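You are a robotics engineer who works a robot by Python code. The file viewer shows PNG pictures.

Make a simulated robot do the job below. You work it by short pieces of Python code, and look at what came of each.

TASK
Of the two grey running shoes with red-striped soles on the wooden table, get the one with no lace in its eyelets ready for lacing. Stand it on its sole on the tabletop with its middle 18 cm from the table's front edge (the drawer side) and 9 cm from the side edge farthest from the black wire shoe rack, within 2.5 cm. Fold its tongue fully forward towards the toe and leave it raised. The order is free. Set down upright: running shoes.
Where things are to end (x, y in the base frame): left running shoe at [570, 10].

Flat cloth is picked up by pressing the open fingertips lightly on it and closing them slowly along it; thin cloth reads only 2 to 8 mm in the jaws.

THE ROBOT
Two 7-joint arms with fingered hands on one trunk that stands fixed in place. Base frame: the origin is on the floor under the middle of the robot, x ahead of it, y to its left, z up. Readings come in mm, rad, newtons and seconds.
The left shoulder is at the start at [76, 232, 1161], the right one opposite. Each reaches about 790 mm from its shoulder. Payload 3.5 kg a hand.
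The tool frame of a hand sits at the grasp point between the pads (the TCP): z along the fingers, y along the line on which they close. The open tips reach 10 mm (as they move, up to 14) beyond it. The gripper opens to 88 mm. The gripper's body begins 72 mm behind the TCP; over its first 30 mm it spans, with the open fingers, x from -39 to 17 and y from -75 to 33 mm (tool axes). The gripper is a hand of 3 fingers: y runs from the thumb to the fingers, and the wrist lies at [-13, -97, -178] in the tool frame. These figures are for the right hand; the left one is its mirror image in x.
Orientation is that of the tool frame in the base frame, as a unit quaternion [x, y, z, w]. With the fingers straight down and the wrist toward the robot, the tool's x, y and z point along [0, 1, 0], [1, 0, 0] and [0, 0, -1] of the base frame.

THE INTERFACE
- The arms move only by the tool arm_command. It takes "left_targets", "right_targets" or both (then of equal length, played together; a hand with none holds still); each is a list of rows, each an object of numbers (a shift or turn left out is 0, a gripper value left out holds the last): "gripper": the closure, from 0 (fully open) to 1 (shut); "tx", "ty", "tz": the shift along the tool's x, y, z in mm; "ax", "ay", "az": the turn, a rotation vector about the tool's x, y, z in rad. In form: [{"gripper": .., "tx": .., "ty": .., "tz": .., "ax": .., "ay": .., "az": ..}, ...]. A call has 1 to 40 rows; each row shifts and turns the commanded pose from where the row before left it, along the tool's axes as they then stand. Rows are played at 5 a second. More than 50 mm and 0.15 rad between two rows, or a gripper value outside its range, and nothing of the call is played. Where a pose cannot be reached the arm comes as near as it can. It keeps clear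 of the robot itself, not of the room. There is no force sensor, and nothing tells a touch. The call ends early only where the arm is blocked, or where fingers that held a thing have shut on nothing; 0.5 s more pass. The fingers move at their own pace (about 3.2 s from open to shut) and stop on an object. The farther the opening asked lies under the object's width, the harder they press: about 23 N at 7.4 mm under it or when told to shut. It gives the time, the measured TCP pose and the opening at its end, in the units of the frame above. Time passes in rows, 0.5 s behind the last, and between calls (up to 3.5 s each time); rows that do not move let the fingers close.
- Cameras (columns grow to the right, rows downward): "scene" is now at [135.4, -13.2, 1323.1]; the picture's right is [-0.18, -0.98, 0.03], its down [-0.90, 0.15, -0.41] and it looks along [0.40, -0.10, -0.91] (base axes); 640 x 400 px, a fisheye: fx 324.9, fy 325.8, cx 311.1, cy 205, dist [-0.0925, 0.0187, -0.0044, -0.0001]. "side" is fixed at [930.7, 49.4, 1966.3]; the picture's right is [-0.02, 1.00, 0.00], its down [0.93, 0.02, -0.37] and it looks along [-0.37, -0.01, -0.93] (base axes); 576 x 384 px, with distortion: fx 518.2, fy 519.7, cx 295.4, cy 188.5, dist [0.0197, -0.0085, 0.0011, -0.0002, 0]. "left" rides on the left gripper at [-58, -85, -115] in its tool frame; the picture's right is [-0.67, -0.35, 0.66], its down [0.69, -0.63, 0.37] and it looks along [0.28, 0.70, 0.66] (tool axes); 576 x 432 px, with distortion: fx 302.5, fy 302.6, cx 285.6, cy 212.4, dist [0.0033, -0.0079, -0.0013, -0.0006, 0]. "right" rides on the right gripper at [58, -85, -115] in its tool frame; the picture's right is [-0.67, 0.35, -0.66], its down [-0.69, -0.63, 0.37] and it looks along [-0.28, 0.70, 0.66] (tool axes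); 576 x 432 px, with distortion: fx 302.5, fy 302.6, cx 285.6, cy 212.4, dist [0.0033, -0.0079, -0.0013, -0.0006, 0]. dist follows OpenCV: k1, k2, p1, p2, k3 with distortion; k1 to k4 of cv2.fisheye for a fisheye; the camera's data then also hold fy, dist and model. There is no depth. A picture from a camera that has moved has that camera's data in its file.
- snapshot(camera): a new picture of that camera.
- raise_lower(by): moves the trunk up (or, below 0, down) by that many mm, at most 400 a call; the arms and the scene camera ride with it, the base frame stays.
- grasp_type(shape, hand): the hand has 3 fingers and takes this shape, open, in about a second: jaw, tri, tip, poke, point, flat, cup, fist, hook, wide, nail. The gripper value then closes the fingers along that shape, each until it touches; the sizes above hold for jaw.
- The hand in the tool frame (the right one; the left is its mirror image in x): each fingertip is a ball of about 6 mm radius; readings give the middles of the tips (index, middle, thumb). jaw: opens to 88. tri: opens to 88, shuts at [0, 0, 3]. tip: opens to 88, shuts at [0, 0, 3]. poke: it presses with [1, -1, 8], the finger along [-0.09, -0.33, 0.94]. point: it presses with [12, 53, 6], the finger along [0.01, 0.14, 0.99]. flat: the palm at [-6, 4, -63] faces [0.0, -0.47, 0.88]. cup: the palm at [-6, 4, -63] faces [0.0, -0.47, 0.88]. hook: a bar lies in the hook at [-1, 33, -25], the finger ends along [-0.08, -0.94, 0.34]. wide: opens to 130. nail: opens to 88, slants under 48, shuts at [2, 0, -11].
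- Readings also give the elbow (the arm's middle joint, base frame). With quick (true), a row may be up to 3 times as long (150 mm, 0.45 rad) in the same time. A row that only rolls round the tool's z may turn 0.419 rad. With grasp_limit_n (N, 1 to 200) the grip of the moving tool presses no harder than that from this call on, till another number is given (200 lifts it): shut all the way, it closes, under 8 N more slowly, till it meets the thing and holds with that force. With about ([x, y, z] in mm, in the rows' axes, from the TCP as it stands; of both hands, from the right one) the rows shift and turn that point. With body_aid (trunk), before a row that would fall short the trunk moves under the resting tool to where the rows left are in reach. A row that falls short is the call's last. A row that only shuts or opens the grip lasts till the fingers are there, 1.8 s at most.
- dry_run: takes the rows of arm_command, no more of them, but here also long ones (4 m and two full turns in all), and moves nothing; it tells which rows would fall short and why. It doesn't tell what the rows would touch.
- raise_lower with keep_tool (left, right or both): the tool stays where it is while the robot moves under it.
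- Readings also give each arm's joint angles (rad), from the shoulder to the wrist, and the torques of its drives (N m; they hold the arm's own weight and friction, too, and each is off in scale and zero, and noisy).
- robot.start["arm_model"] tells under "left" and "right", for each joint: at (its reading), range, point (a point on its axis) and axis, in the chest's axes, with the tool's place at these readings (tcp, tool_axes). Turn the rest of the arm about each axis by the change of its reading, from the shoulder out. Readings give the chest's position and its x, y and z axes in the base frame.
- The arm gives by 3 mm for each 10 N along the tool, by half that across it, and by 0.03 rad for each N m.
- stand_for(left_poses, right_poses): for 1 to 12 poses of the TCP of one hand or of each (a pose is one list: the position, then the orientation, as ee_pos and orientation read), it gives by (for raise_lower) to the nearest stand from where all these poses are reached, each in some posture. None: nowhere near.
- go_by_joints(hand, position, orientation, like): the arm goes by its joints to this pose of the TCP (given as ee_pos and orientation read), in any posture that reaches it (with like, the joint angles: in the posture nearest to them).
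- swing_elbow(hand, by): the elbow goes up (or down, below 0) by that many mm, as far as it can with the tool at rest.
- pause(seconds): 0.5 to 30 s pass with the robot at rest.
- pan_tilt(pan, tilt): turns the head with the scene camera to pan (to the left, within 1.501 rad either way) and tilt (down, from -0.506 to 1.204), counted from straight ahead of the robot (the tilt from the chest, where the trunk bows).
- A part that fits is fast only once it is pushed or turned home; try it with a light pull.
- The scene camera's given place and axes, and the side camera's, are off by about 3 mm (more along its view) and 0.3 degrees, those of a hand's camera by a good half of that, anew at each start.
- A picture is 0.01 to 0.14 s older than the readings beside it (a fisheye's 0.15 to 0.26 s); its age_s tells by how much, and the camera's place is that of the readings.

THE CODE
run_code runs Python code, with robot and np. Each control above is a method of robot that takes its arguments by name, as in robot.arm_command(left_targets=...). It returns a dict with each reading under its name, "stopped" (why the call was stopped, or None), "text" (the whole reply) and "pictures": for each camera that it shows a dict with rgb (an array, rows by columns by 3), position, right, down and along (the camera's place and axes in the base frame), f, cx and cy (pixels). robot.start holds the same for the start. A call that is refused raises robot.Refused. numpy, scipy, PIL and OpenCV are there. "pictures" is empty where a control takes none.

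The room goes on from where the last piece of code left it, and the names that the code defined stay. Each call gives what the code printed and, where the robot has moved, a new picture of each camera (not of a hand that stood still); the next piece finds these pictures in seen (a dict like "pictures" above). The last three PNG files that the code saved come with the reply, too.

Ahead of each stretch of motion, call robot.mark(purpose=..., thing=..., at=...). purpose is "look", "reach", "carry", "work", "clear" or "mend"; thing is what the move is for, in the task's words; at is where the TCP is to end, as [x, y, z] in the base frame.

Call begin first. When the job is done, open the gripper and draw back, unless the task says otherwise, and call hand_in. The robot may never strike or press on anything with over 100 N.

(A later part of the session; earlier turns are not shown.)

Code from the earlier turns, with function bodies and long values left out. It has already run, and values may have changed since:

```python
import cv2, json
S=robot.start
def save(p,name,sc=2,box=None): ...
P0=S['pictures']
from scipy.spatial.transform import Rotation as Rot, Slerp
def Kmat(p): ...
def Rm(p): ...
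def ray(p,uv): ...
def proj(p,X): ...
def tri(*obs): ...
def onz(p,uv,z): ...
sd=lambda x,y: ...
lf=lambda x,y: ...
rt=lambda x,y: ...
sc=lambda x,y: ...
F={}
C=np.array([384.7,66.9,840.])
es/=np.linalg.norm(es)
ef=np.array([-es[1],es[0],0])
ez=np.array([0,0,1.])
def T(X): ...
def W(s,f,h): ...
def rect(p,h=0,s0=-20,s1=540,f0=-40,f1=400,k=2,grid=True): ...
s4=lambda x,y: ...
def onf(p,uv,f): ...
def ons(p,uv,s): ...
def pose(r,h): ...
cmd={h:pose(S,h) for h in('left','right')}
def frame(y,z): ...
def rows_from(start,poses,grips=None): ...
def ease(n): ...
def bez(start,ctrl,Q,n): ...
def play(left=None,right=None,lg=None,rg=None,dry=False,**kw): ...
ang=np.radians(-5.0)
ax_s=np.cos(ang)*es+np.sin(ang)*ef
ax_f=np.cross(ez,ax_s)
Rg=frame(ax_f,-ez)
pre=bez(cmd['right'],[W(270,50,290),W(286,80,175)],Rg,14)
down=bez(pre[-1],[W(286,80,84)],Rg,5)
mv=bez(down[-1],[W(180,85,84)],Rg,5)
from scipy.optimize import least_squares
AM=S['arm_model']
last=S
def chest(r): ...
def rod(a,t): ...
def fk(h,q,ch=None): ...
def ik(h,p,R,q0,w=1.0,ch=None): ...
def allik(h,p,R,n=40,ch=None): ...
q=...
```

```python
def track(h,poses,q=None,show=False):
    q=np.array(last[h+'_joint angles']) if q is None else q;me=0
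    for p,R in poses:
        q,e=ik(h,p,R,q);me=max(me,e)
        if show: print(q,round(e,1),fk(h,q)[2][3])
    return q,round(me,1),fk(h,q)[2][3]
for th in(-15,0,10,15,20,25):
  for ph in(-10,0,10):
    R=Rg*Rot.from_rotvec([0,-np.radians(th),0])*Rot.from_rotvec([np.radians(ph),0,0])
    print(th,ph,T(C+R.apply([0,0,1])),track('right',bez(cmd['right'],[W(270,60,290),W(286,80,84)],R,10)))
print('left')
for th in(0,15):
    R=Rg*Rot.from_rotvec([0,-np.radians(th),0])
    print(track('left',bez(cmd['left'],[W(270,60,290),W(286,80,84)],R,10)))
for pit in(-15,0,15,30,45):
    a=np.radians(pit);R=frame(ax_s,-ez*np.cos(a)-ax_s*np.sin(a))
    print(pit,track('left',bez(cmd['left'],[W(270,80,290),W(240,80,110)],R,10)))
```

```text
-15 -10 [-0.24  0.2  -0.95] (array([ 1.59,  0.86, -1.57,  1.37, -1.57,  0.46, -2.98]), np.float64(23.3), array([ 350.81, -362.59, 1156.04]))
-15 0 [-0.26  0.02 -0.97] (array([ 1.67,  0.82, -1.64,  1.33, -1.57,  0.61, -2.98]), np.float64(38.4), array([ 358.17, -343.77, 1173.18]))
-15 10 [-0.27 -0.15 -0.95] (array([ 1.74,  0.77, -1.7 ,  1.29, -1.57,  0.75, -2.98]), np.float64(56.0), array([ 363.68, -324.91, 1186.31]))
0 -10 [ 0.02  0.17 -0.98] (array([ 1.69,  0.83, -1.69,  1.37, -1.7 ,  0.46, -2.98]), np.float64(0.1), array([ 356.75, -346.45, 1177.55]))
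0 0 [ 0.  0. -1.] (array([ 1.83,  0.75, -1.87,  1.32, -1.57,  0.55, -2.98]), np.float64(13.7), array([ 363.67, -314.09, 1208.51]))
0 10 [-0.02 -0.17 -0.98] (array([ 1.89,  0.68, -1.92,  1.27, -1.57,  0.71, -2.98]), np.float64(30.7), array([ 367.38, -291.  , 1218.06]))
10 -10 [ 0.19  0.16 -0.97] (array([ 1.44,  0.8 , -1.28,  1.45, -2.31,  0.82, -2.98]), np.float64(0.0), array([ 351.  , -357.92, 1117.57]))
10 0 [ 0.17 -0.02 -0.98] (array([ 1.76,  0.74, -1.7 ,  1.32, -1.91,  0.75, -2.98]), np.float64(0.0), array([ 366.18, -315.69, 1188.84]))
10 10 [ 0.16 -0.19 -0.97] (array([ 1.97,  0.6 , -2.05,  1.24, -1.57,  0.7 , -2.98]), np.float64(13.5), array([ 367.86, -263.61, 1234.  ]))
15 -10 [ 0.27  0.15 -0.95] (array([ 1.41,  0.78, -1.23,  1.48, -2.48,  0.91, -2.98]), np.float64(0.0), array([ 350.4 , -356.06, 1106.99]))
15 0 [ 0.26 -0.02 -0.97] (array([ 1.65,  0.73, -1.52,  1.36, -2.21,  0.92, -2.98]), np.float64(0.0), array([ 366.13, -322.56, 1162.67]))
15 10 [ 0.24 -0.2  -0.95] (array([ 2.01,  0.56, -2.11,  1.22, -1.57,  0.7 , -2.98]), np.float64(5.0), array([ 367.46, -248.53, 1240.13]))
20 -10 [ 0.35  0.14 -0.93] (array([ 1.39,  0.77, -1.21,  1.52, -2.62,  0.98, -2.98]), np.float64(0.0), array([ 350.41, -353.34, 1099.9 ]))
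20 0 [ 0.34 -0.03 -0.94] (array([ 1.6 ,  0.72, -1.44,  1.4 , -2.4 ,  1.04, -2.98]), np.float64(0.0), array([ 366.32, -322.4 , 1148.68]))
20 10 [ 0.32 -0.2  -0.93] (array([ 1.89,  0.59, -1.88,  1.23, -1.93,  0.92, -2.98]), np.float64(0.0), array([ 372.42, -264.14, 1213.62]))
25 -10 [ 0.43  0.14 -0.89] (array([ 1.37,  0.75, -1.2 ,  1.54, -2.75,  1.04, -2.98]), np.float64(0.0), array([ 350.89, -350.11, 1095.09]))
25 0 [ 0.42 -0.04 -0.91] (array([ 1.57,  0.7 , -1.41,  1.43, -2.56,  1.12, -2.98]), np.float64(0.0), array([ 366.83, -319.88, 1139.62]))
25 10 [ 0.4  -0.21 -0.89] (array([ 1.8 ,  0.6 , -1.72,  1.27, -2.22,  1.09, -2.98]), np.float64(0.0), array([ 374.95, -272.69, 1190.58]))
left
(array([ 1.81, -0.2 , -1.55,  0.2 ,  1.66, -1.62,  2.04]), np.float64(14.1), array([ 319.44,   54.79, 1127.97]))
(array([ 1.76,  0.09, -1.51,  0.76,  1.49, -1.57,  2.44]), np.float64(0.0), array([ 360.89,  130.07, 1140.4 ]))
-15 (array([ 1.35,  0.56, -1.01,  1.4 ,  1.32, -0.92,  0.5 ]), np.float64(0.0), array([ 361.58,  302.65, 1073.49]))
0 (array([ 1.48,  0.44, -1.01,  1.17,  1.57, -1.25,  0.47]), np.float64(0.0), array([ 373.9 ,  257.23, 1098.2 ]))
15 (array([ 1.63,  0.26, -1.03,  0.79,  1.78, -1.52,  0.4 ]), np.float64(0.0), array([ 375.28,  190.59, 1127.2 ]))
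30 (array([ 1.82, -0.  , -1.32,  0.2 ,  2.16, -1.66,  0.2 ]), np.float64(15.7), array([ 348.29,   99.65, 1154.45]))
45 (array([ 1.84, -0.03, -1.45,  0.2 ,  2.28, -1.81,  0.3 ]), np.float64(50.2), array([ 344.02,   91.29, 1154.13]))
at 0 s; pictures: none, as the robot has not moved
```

```python
Rg2=Rg*Rot.from_rotvec([0,-np.radians(20),0]);G=W(287,79.6,82);zg=Rg2.apply([0,0,1])
pre=bez(cmd['right'],[G-210*zg-25*ef,G-85*zg],Rg2,13)
down=bez(pre[-1],[G],Rg2,6)
mv=bez(down[-1],[W(180,70,90)],Rg2,5)
t=play(right=pre+down+mv,dry=True)['text'];print(t)
if 'fall short' not in t or 'no row' in t.lower():
    robot.mark(purpose='reach',thing='unlaced grey running shoe',at=G.tolist())
    r=robot.grasp_type(shape='wide',hand='right');print(r['right_fingertips'],r['right_grip_width'],r['right_ee_pos'])
    last=play(right=pre,rg=[0.17]*13)
```

```text
every row is in reach
right fingertips at the last pose, as now bent (base frame): [[596.0, 28.0, 928.0], [606.0, 18.0, 932.0], [525.0, -41.0, 930.0]]
[[5.4, 69.7, -10.9], [-9.0, 69.7, -10.1], [-0.1, -69.5, -11.3]] 127.9 [443.0, -283.9, 1201.6]
right T [255.67  81.9  162.3 ] err [-1.87  1.47  0.43] 0.006 w 107.9 tips [[5.4, 58.8, -2.8], [-8.6, 59.9, -3.2], [0.2, -59.8, -3.8]] elbow [361.8, -314.8, 1223.2] q [1.859, 0.773, -1.573, 1.522, -2.244, 1.093, -2.904] tau [15.97, 4.42, 6.48, -0.98, -0.26, -0.27, 0.12]
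stopped None t 4.6
at 5 s; pictures: scene, right, side
```

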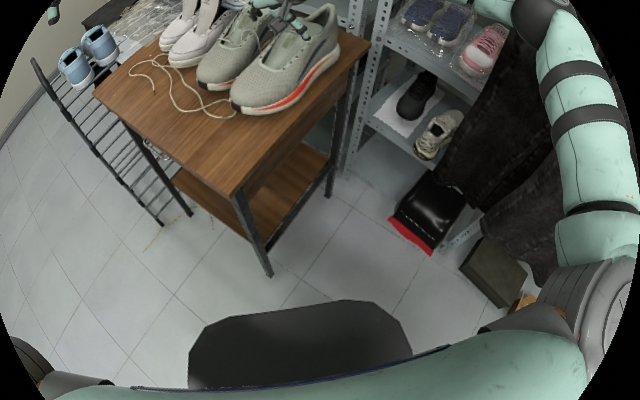

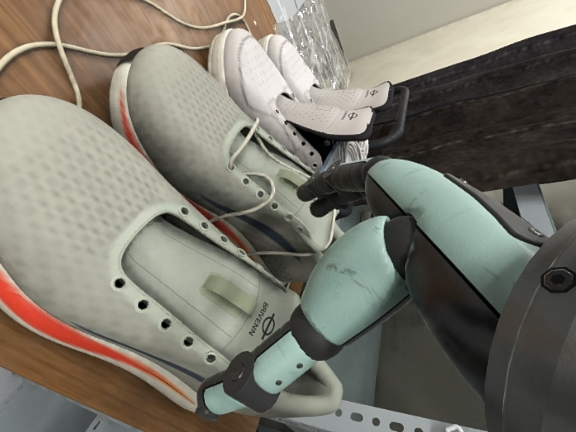

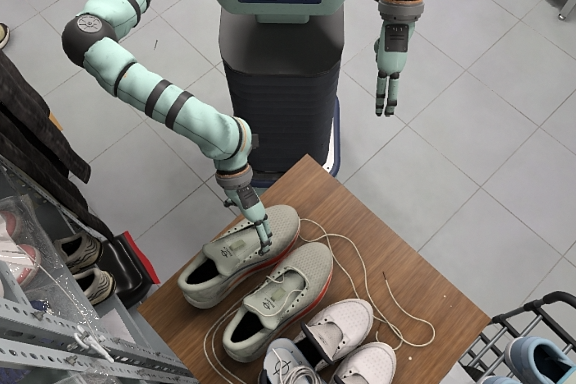

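```python
P1=dict(seen);print(last['chest position'],last['chest axes'],last['left_ee_pos'])
def mark_img(p,pts,sc=2,box=None):
    box=box or(0,0,p['rgb'].shape[1],p['rgb'].shape[0])
    im=cv2.resize(p['rgb'][box[1]:box[3],box[0]:box[2]],None,fx=sc,fy=sc,interpolation=cv2.INTER_CUBIC)
    for n,X in pts.items():
        u=(proj(p,X)[0]-box[:2]+.5)*sc-.5;c=tuple(int(round(v)) for v in u)
        cv2.circle(im,c,3,(255,0,255),-1);cv2.putText(im,str(n),(c[0]+4,c[1]-3),0,.4,(255,255,0))
    return im
pts={k:F[k] for k in('eyeL1','eyeL2','eyeL3','eyeL4','eyeL5','eyeM1','eyeM2','eyeM3','logo','oEye1','oEye3')}
for i,tp in enumerate(last['right_fingertips']): pts['tip%d'%i]=G+Rg2.apply(tp)
save(mark_img(P1['right'],pts,3,(60,100,400,432)),'a.png',1)
r=robot.snapshot(camera='left');P1['left']=r['pictures']['left']
m=pose(last,'right')
for i,tp in enumerate(last['right_fingertips']): pts['now%d'%i]=m[0]+m[1].apply(tp)
save(mark_img(P1['left'],pts,4,(326,0,576,260)),'b.png',1)
```

```text
[19.1, 0.5, 1139.9] [[0.9883, -0.0001, -0.1527], [0.0, 1.0, -0.0005], [0.1527, 0.0005, 0.9883]] [454.5, 182.2, 1241.8]
at 5 s; pictures: a.png, b.png
```

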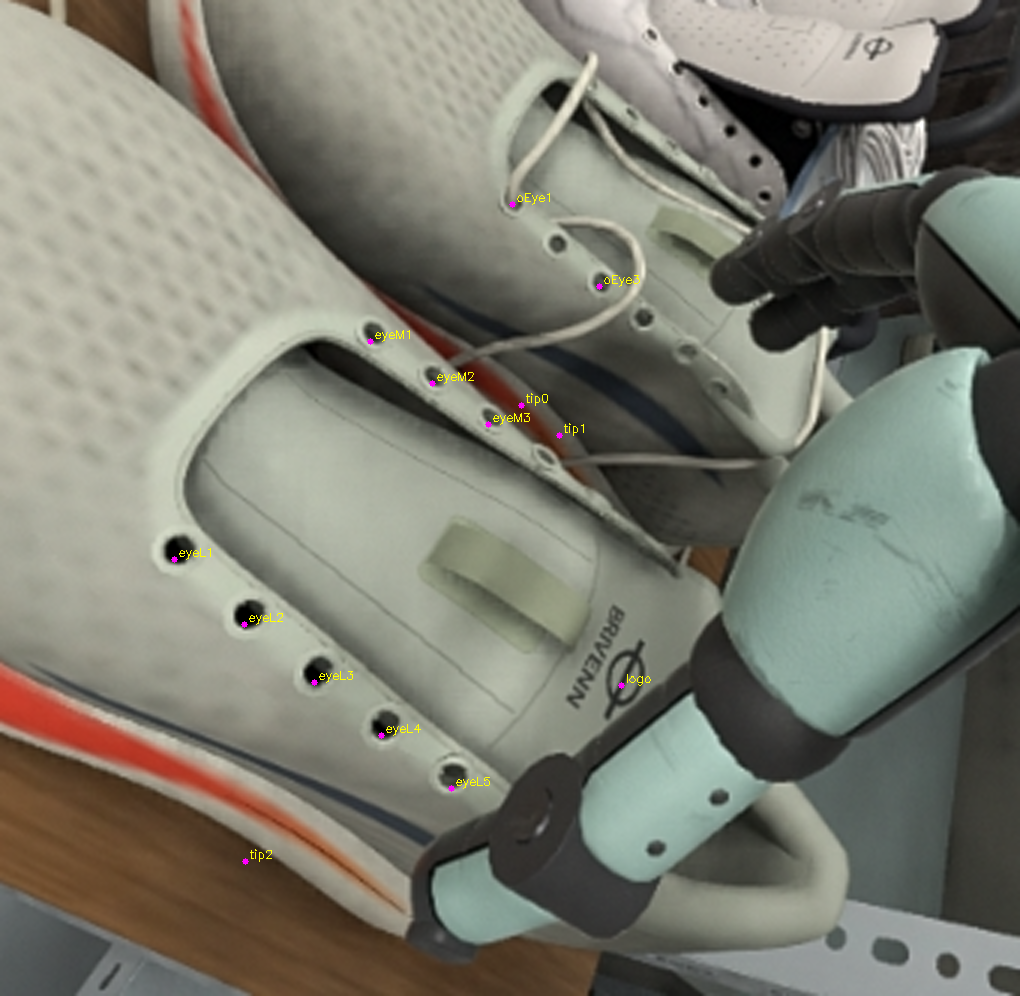

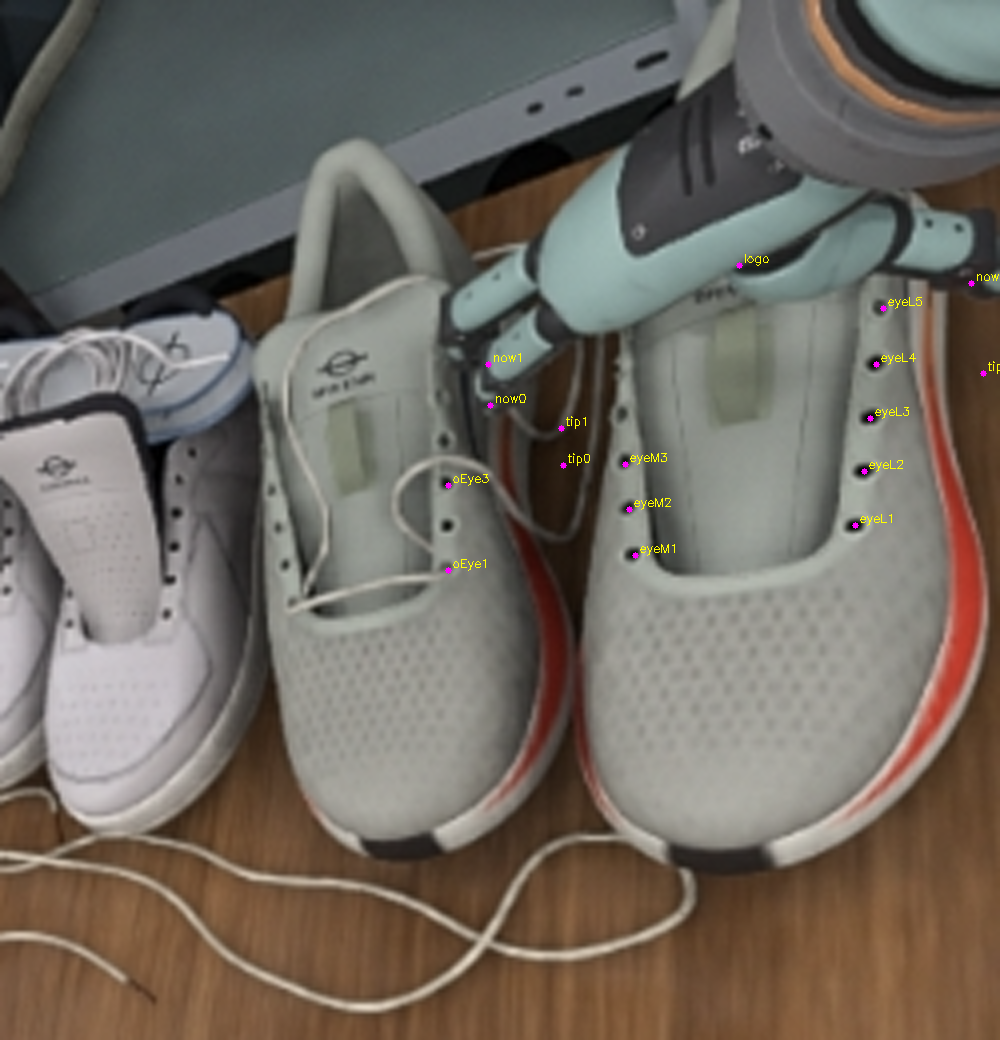

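```python
G=W(288,80.5,80)
down=bez(cmd['right'],[G],Rg2,7)
robot.mark(purpose='reach',thing='unlaced grey running shoe',at=G.tolist())
last=play(right=down+[down[-1]],rg=[0.23]*7+[1.0],grasp_limit_n=20)
```

```text
right T [286.52  78.97  81.  ] err [-2.12 -0.08  1.  ] 0.003 w 82.6 tips [[5.4, 48.5, 2.2], [-9.3, 45.2, 4.7], [0.5, -46.9, 2.2]] elbow [369.4, -314.8, 1196.9] q [1.766, 0.73, -1.71, 1.426, -2.264, 0.864, -2.798] tau [14.5, 3.52, 4.33, -0.98, -0.07, -0.06, -0.02]
stopped None t 7.9
at 8 s; pictures: scene, right, side
```

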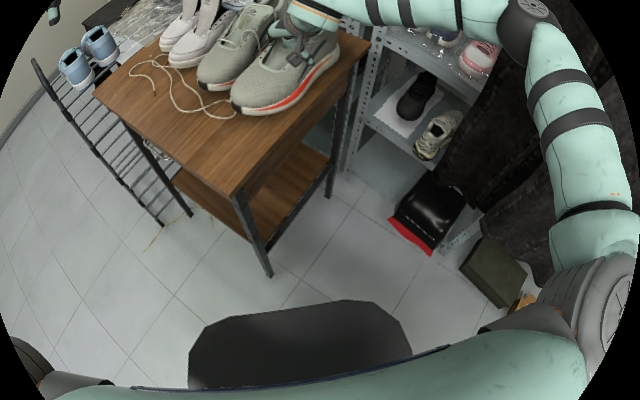

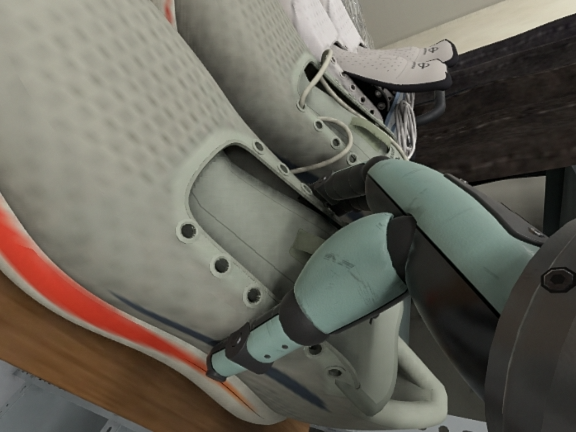

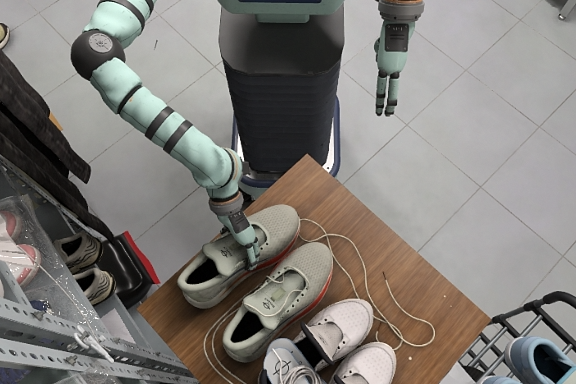

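```python
P2=dict(seen)
Rg3=Rot.from_rotvec([0,0,np.radians(5)])*Rg2
Gend=G-106*es+3*ef
A=G-106*es-29*ef+9*ez
car=bez(cmd['right'],[G+30*ez-4*ef,G-50*es-28*ef+28*ez,A+16*ez,A],Rg3,13)
t=play(right=car,dry=True)['text'];print(t)
if 'every row' in t:
    robot.mark(purpose='carry',thing='unlaced grey running shoe',at=Gend.tolist())
    last=play(right=car)
    L=robot.snapshot(camera='left')['pictures']['left'];save(L,'a.png',4,(346,60,576,340))
    Sc=robot.snapshot(camera='scene')['pictures']['scene'];save(Sc,'b.png',4,(80,0,390,220))
```

```text
every row is in reach
right fingertips at the last pose, as now bent (base frame): [[582.0, 16.0, 927.0], [589.0, 4.0, 930.0], [519.0, -56.0, 928.0]]
right T [181.06  52.13  89.5 ] err [-0.24  1.11  0.5 ] 0.004 w 81.8 tips [[4.5, 51.2, 0.7], [-9.3, 45.2, 4.7], [0.5, -46.9, 2.2]] elbow [365.5, -311.8, 1214.6] q [1.843, 0.742, -1.724, 1.792, -2.487, 1.035, -2.541] tau [16.39, 4.73, 7.16, -0.95, -0.51, -0.35, 0.07]
stopped None t 11.0
at 11 s; pictures: scene, right, side, a.png, b.png
```

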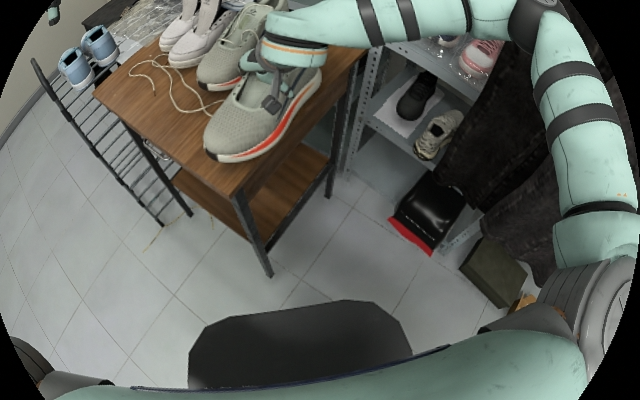

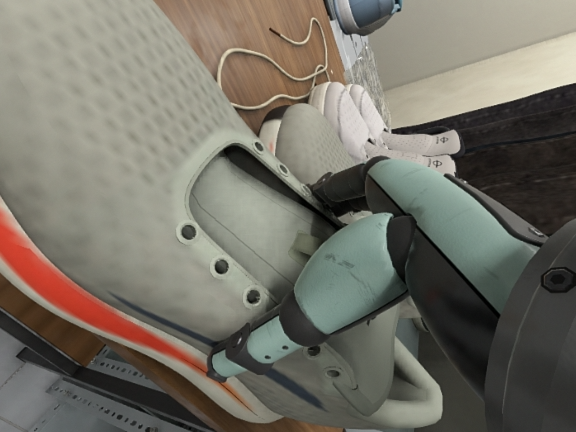

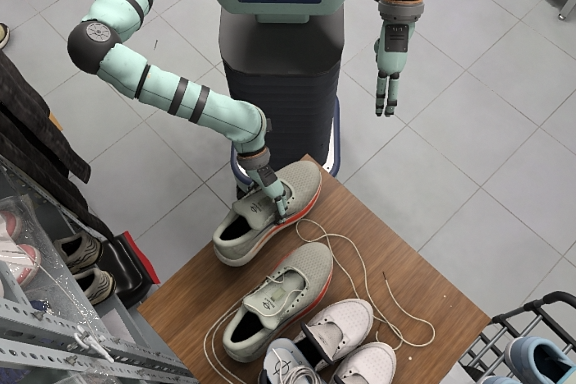

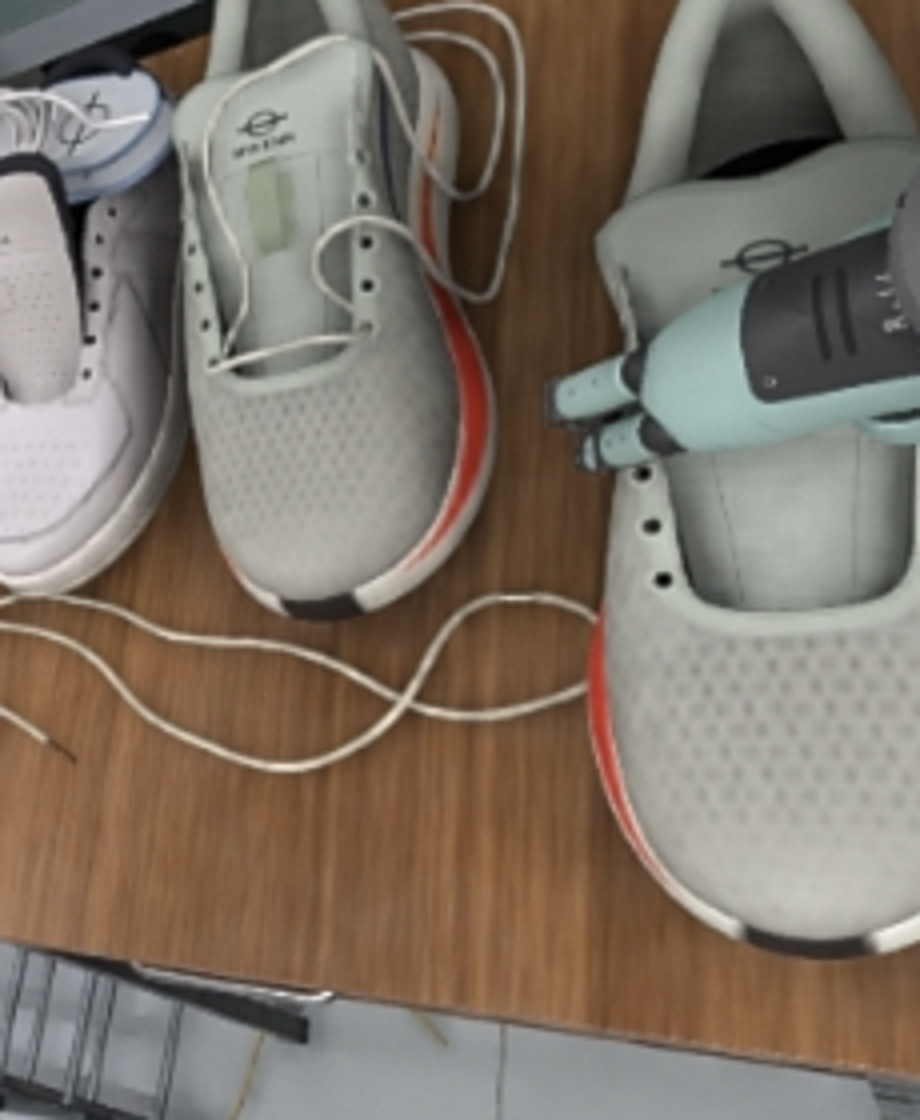

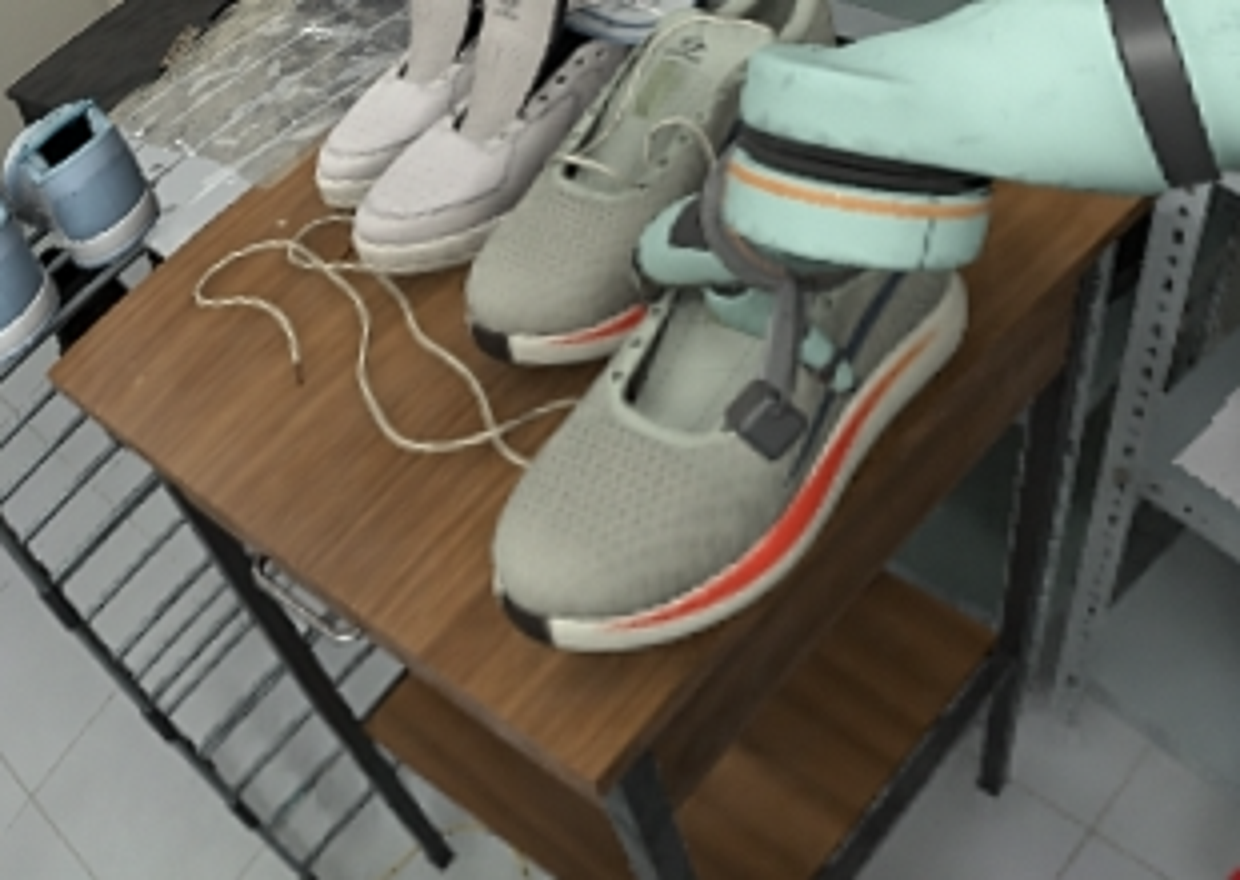

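```python
B=A-8.7*ez-1*ef
path=[(A-4.5*ez-1*ef,Rg3),(B+0.8*ez,Rg3),(B+1*ef,Rg3)]
path+=bez(path[-1],[Gend+0.3*ez-1*ef],Rg3,7)
last=play(right=path)
L=robot.snapshot(camera='left')['pictures']['left'];save(L,'a.png',4,(346,60,576,340))
Sd=robot.snapshot(camera='side')['pictures']['side'];save(rect(Sd),'b.png',1)
```

```text
right T [182.8   80.32  83.  ] err [-0.94 -2.13  2.7 ] 0.003 w 81.5 tips [[4.6, 49.8, 2.0], [-8.7, 44.3, 4.7], [-1.5, -48.6, 1.6]] elbow [369.7, -285.6, 1205.6] q [1.831, 0.654, -1.717, 1.653, -2.442, 0.998, -2.583] tau [13.95, 2.4, 5.64, -0.3, -0.39, -0.7, 0.24]
stopped None t 13.3
at 13 s; pictures: scene, right, side, a.png, b.png
```

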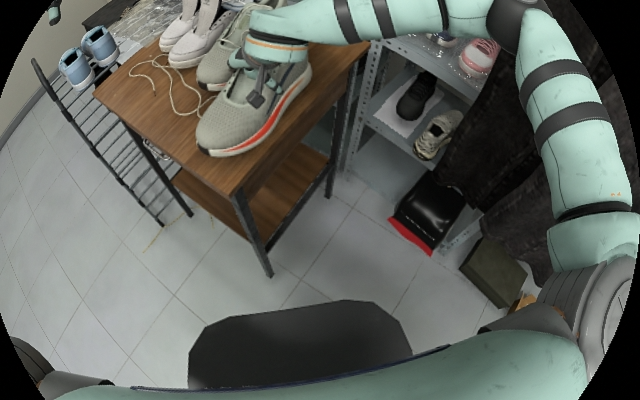

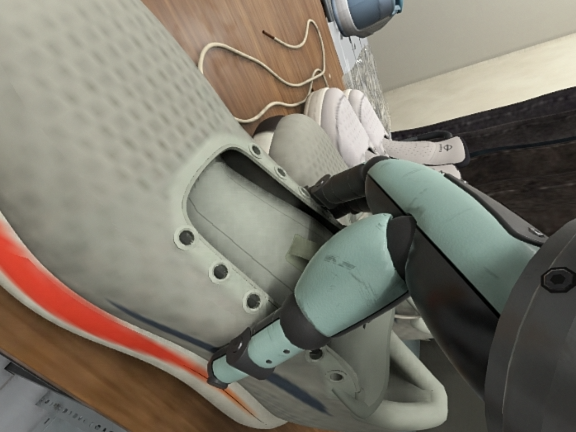

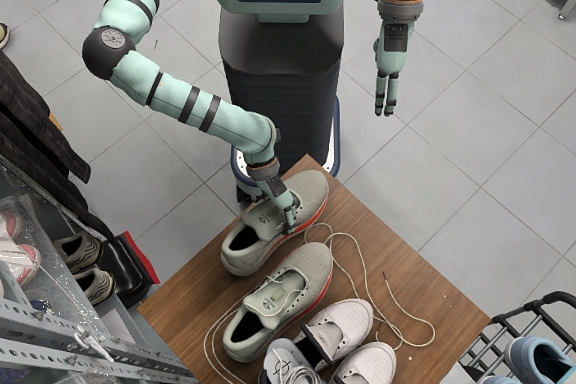

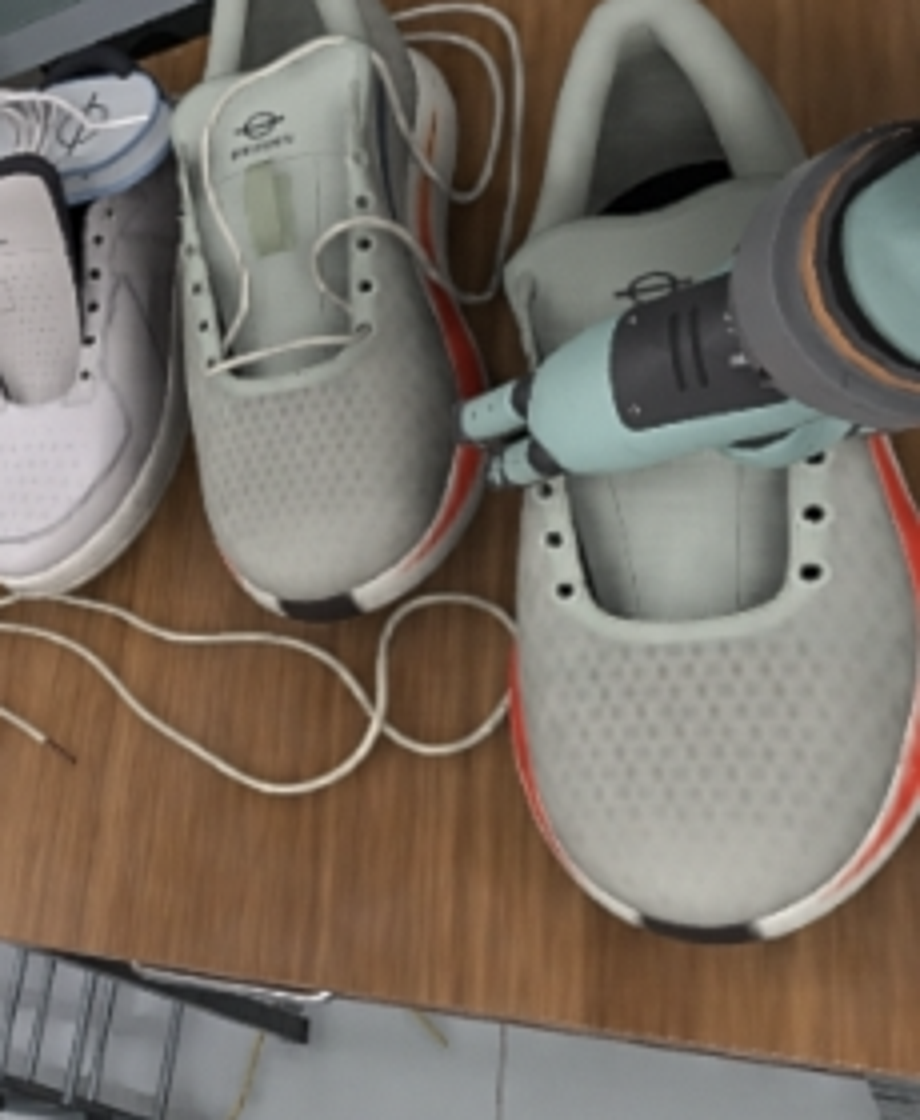

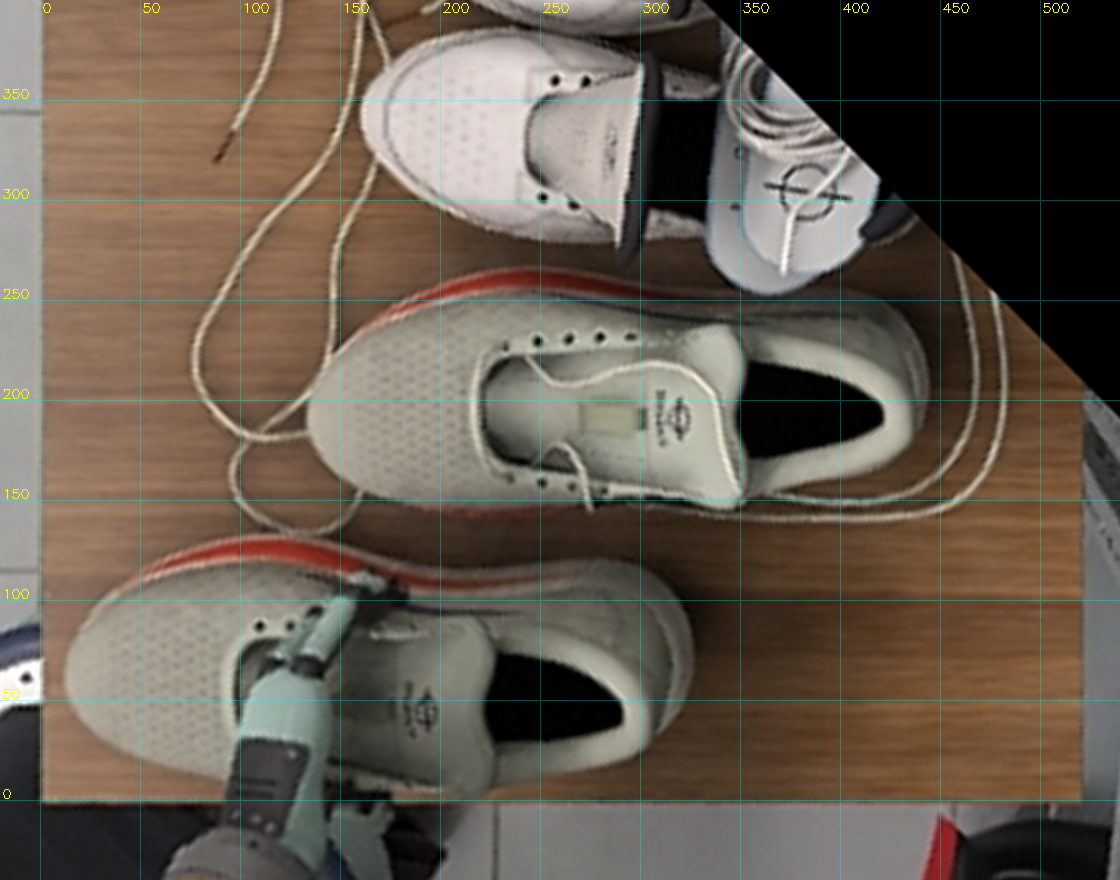

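```python
P3=dict(seen);P3['left']=L
l4=lambda x,y:(L,(346+(x+.5)/4-.5,60+(y+.5)/4-.5))
N={}
for n,o in dict(eyeL1=[l4(811,571),(P3['right'],(186,238))],eyeL2=[l4(813,512),(P3['right'],(220,272))],eyeL3=[l4(815,455),(P3['right'],(253,301))],eyeM1=[l4(565,589),(P3['right'],(257,151))],eyeM2=[l4(553,539),(P3['right'],(281,172))]).items():
    N[n],e=tri(*o);print(n,T(N[n]),T(N[n])-T(F[n]),e)
def fit2d(A,B):
    A=np.array(A);B=np.array(B);a=A.mean(0);b=B.mean(0);H=(A-a)[:,:2].T@(B-b)[:,:2]
    th=np.arctan2(H[0,1]-H[1,0],H[0,0]+H[1,1]);R=Rot.from_rotvec([0,0,th]);return R,b-R.apply(a)
R_,t_=fit2d([F[k] for k in N],[N[k] for k in N]);print(np.degrees(R_.as_rotvec()))
F['mid']=W(283.5,81,0)
for k in('mid','toe','heelTop','notch','logo','throat','lobeL','lobeM'): X=R_.apply(F[k])+t_;print(k,X,T(X))
save(P3['right'],'a.png',3,(150,130,480,432))
for h in('left','right'):
  for yaw in(0,25,45,-25):
    for pit in(0,15,25,35):
        a=np.radians(pit);R=Rot.from_rotvec(ef*a)*Rot.from_rotvec([0,0,np.radians(yaw)])*frame(es,-ez)
        print(h,yaw,pit,T(C+R.apply([0.09 if h=='left' else -.09,-.33,.94])),track(h,bez(cmd[h],[W(200,80,290),W(250,80,115)],R,8)))
```

```text
eyeL1 [130.32  47.18  92.86] [-102.16   -6.16    6.7 ] [[-0.0, 0.2], [0.4, 0.4]]
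eyeL2 [146.25  46.07  97.79] [-101.89   -4.17    5.86] [[-0.3, 0.6], [1.0, 1.8]]
eyeL3 [161.12  45.07 103.96] [-101.98   -2.5     5.1 ] [[-0.7, 0.9], [1.2, 3.2]]
eyeM1 [131.28 108.61  89.18] [-105.99   -5.4     3.18] [[-0.0, -0.1], [-0.2, -0.3]]
eyeM2 [146.51 111.22  94.5 ] [-106.38   -3.71    2.41] [[-0.1, 0.3], [0.5, 0.6]]
[0.   0.   4.06]
mid [568.86  -0.43 844.65] [179.37  79.2    4.65]
toe [465.24 103.68 883.58] [32.52 82.35 43.58]
heelTop [663.1  -95.73 987.6 ] [313.36  75.89 147.6 ]
notch [609.02 -42.54 976.3 ] [237.51  76.71 136.3 ]
logo [592.28 -24.4  969.74] [212.87  78.17 129.74]
throat [522.5   42.17 926.44] [116.43  77.74  86.44]
lobeL [587.98 -66.45 975.11] [238.93  44.9  135.11]
lobeM [636.18 -20.05 972.87] [241.48 111.75 132.87]
left 0 0 [-0.33  0.09 -0.94] (array([ 1.51,  0.42, -1.04,  1.14,  1.53, -1.24,  0.58]), np.float64(0.0), array([ 376.04,  247.35, 1107.27]))
left 0 15 [-0.56  0.09 -0.82] (array([ 1.66,  0.22, -1.05,  0.7 ,  1.77, -1.51,  0.46]), np.float64(0.0), array([ 373.27,  175.47, 1134.95]))
left 0 25 [-0.7   0.09 -0.71] (array([ 1.81, -0.  , -1.18,  0.2 ,  2.  , -1.6 ,  0.26]), np.float64(10.0), array([ 348.98,  101.35, 1156.74]))
left 0 35 [-0.81  0.09 -0.58] (array([ 1.84, -0.01, -1.35,  0.2 ,  2.18, -1.69,  0.32]), np.float64(33.7), array([ 346.73,   96.82, 1157.52]))
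left 25 0 [-0.34 -0.06 -0.94] (array([ 1.61,  0.42, -1.21,  1.21,  1.38, -1.35,  1.26]), np.float64(0.0), array([ 378.92,  237.28, 1130.74]))
left 25 15 [-0.57 -0.06 -0.82] (array([ 1.72,  0.22, -1.22,  0.81,  1.66, -1.56,  1.06]), np.float64(0.0), array([ 373.02,  171.32, 1147.69]))
left 25 25 [-0.7  -0.06 -0.71] (array([ 1.84, -0.06, -1.3 ,  0.2 ,  1.86, -1.62,  0.75]), np.float64(4.1), array([ 339.26,   83.03, 1156.3 ]))
left 25 35 [-0.82 -0.06 -0.58] (array([ 1.87, -0.07, -1.47,  0.2 ,  2.05, -1.71,  0.76]), np.float64(28.0), array([ 337.1 ,   79.33, 1156.35]))
left 45 0 [-0.3  -0.17 -0.94] (array([ 1.7 ,  0.35, -1.34,  1.16,  1.42, -1.52,  1.72]), np.float64(0.0), array([ 378.76,  209.89, 1149.7 ]))
left 45 15 [-0.53 -0.17 -0.83] (array([ 1.79,  0.14, -1.35,  0.71,  1.67, -1.68,  1.45]), np.float64(0.0), array([ 364.85,  140.53, 1157.77]))
left 45 25 [-0.67 -0.17 -0.73] (array([ 1.87, -0.12, -1.44,  0.2 ,  1.85, -1.7 ,  1.15]), np.float64(9.4), array([ 330.63,   68.99, 1153.11]))
left 45 35 [-0.78 -0.17 -0.6 ] (array([ 1.88, -0.13, -1.52,  0.2 ,  1.95, -1.8 ,  1.14]), np.float64(32.6), array([ 328.8 ,   66.24, 1152.48]))
left -25 0 [-0.26  0.22 -0.94] (array([ 1.49,  0.32, -0.85,  0.89,  1.81, -1.36, -0.09]), np.float64(0.0), array([ 374.27,  223.72, 1096.88]))
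left -25 15 [-0.5   0.22 -0.84] (array([ 1.76,  0.05, -0.94,  0.2 ,  2.06, -1.59, -0.26]), np.float64(5.8), array([ 358.04,  121.92, 1151.76]))
left -25 25 [-0.63  0.22 -0.74] (array([ 1.78,  0.04, -1.13,  0.2 ,  2.21, -1.67, -0.15]), np.float64(28.0), array([ 355.77,  116.29, 1154.11]))
left -25 35 [-0.75  0.22 -0.62] (array([ 1.81,  0.04, -1.34,  0.2 ,  2.42, -1.75, -0.07]), np.float64(50.7), array([ 353.77,  111.63, 1155.28]))
right 0 0 [-0.33 -0.09 -0.94] (array([ 1.89,  0.43, -1.71,  1.15, -2.39,  1.77, -1.77]), np.float64(0.0), array([ 375.26, -213.59, 1204.97]))
right 0 15 [-0.56 -0.09 -0.82] (array([ 1.86,  0.46, -1.65,  1.01, -2.14,  1.7 , -1.94]), np.float64(0.0), array([ 376.6 , -225.15, 1199.12]))
right 0 25 [-0.7  -0.09 -0.71] (array([ 1.83,  0.45, -1.61,  0.88, -1.98,  1.7 , -2.1 ]), np.float64(0.0), array([ 377.62, -224.93, 1191.02]))
right 0 35 [-0.81 -0.09 -0.58] (array([ 1.8 ,  0.4 , -1.59,  0.68, -1.84,  1.75, -2.3 ]), np.float64(0.0), array([ 378.32, -214.4 , 1178.84]))
right 25 0 [-0.26 -0.22 -0.94] (array([ 1.85,  0.58, -1.67,  1.37, -2.4 ,  1.49, -1.93]), np.float64(0.0), array([ 373.79, -262.27, 1207.77]))
right 25 15 [-0.5  -0.22 -0.84] (array([ 1.8 ,  0.62, -1.58,  1.24, -2.12,  1.4 , -2.11]), np.float64(0.0), array([ 373.59, -276.59, 1197.26]))
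right 25 25 [-0.63 -0.22 -0.74] (array([ 1.76,  0.62, -1.53,  1.12, -1.93,  1.39, -2.26]), np.float64(0.0), array([ 374.33, -279.75, 1187.11]))
right 25 35 [-0.75 -0.22 -0.62] (array([ 1.72,  0.6 , -1.48,  0.98, -1.77,  1.43, -2.43]), np.float64(0.0), array([ 375.86, -276.62, 1174.79]))
right 45 0 [-0.17 -0.3  -0.94] (array([ 1.81,  0.69, -1.62,  1.45, -2.34,  1.24, -2.16]), np.float64(0.0), array([ 369.35, -295.44, 1202.61]))
right 45 15 [-0.41 -0.3  -0.86] (array([ 1.74,  0.71, -1.52,  1.32, -2.02,  1.17, -2.36]), np.float64(0.0), array([ 368.49, -307.57, 1187.51]))
right 45 25 [-0.55 -0.3  -0.78] (array([ 1.69,  0.7 , -1.46,  1.2 , -1.82,  1.18, -2.53]), np.float64(0.0), array([ 369.11, -309.65, 1174.3 ]))
right 45 35 [-0.68 -0.3  -0.67] (array([ 1.64,  0.68, -1.39,  1.06, -1.65,  1.23, -2.7 ]), np.float64(0.0), array([ 370.66, -306.1 , 1159.56]))
right -25 0 [-0.34  0.06 -0.94] (array([ 1.9 ,  0.23, -1.77,  0.78, -2.34,  2.03, -1.72]), np.float64(0.0), array([ 368.6 , -156.83, 1187.3 ]))
right -25 15 [-0.57  0.06 -0.82] (array([ 1.87,  0.2 , -1.75,  0.53, -2.13,  2.02, -1.98]), np.float64(0.0), array([ 367.8 , -150.85, 1177.92]))
right -25 25 [-0.7   0.06 -0.71] (array([ 1.84,  0.09, -1.74,  0.2 , -2.05,  2.09, -2.27]), np.float64(4.0), array([ 360.03, -124.88, 1156.59]))
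right -25 35 [-0.82  0.06 -0.58] (array([ 1.81,  0.14, -1.68,  0.2 , -1.98,  2.13, -2.35]), np.float64(15.1), array([ 365.19, -139.66, 1156.37]))
at 13 s; pictures: a.png
```

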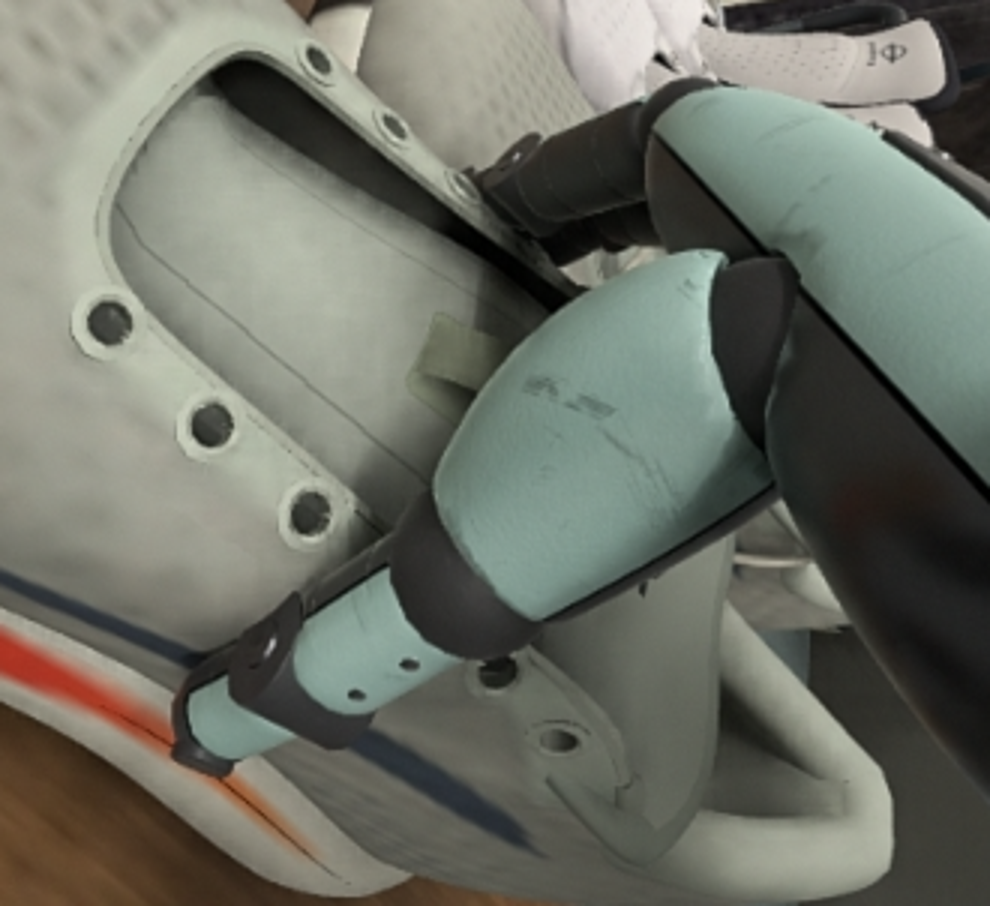

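```python
def Rp(p,yaw=-1): return Rot.from_rotvec([0,0,np.radians(yaw)])*Rot.from_rotvec(ef*np.radians(p))*frame(es,-ez)
p0=cmd['right'][0];p1=p0+7*ef+1.2*ez-1*es
fin=bez(cmd['right'],[p1],Rg3,3)
z3=Rg3.apply([0,0,1])
up=[(p1-z3*d,Rg3) for d in(6,20,42,66)]
sw=bez(up[-1],[p1-z3*135,W(215,82,215),W(248,82,182)],Rp(35),16)
rr=rows_from(up[-1],sw);print(max(np.linalg.norm([r['ax'],r['ay'],r['az']]) for r in rr))
gs=list(np.linspace(.22,.66,12))+[.66]*4
for (p,R),g in zip(sw,gs):
    w=130*(1-g)/2+6;print(T(p),T(p+R.apply([0,w,2])),T(p+R.apply([0,-w,2])))
print(play(right=fin+up+sw,dry=True)['text'])
```

```text
0.12866993330395177
[157.34  89.49 146.71] [160.17 146.12 144.52] [155.8   32.8  145.11]
[155.56  89.44 153.2 ] [162.37 143.07 150.33] [149.9   35.61 152.25]
[154.19  89.24 163.2 ] [166.38 139.15 159.13] [142.91  38.95 163.4 ]
[154.94  88.85 173.25] [171.69 134.51 167.84] [138.84  42.65 174.75]
[158.44  88.24 182.67] [178.89 129.26 175.84] [138.37  46.57 185.56]
[164.73  87.45 190.49] [187.98 123.58 182.24] [141.55  50.6  194.8 ]
[173.04  86.58 196.11] [198.22 117.67 186.49] [147.65  54.71 201.81]
[182.48  85.71 199.58] [208.72 111.77 188.7 ] [155.71  58.86 206.57]
[192.41  84.88 201.21] [218.9  106.03 189.23] [165.09  62.96 209.35]
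[202.48  84.11 201.29] [228.47 100.59 188.41] [175.37  66.92 210.39]
[212.47  83.44 199.99] [237.29  95.58 186.46] [186.26  70.67 209.83]
[222.22  82.86 197.42] [245.29  91.1  183.51] [197.5   74.12 207.73]
[231.55  82.41 193.59] [254.63  87.76 178.34] [206.59  76.71 205.34]
[240.25  82.11 188.47] [262.92  84.57 171.92] [215.47  79.49 201.61]
[245.54  82.01 184.31] [267.72  82.57 166.95] [221.13  81.43 198.35]
[248.  82. 182.] [269.87  81.62 164.24] [223.84  82.42 196.48]
every row is in reach
right fingertips at the last pose, as now bent (base frame): [[650.0, -71.0, 993.0], [637.0, -75.0, 994.0], [590.0, -17.0, 1050.0]]
at 13 s; pictures: scene, side
```

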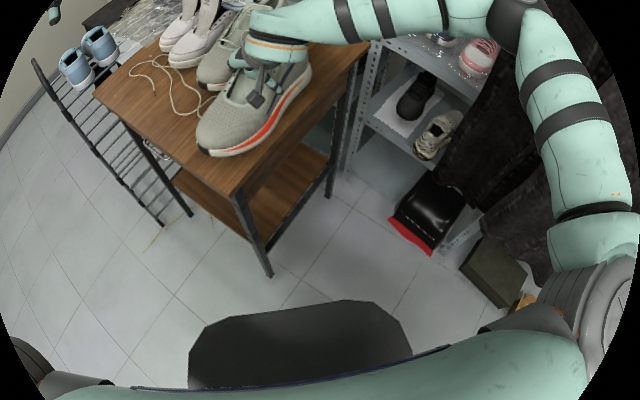

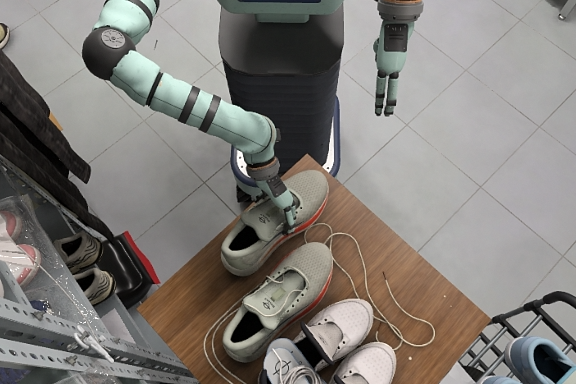

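```python
robot.mark(purpose='carry',thing='unlaced grey running shoe',at=p1.tolist())
last=play(right=fin+[fin[-1]],rg=[None]*3+[0.22])
up=[(p1-z3*d,Rg3) for d in(6,18,34,50,63)]
sw=bez(up[-1],[p1-z3*135,W(215,84,215),W(248,85,182)],Rp(35),16)
robot.mark(purpose='reach',thing='tongue of the unlaced running shoe',at=sw[-1][0].tolist())
if last['right_grip_width']>95:
    last=play(right=up+sw[1:],rg=[.22]*5+gs[1:])
def snap(c): return robot.snapshot(camera=c)['pictures'][c]
L=snap('left');save(L,'a.png',4,(346,20,576,320))
Sd=snap('side');save(rect(Sd),'b.png',1)
```

```text
right T [180.64  89.34  83.2 ] err [-0.37  0.14  1.7 ] 0.002 w 102.0 tips [[5.4, 55.7, -2.2], [-9.2, 56.6, 0.1], [-1.1, -57.2, -2.1]] elbow [372.6, -279.1, 1201.7] q [1.833, 0.628, -1.716, 1.623, -2.433, 0.997, -2.59] tau [15.07, 4.14, 6.12, -0.84, -0.3, -0.27, 0.12]
stopped None t 15.6
right T [247.08  83.9  183.2 ] err [-1.42 -0.16  1.2 ] 0.005 w 43.9 tips [[5.4, 27.8, 3.7], [-9.0, 28.4, 3.0], [0.0, -28.9, 2.4]] elbow [371.6, -207.4, 1221.3] q [1.946, 0.419, -1.663, 0.648, -1.766, 1.868, -2.36] tau [17.71, 5.22, 3.33, -1.79, -0.02, -0.15, 0.08]
stopped None t 20.6
at 21 s; pictures: scene, right, side, a.png, b.png
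```

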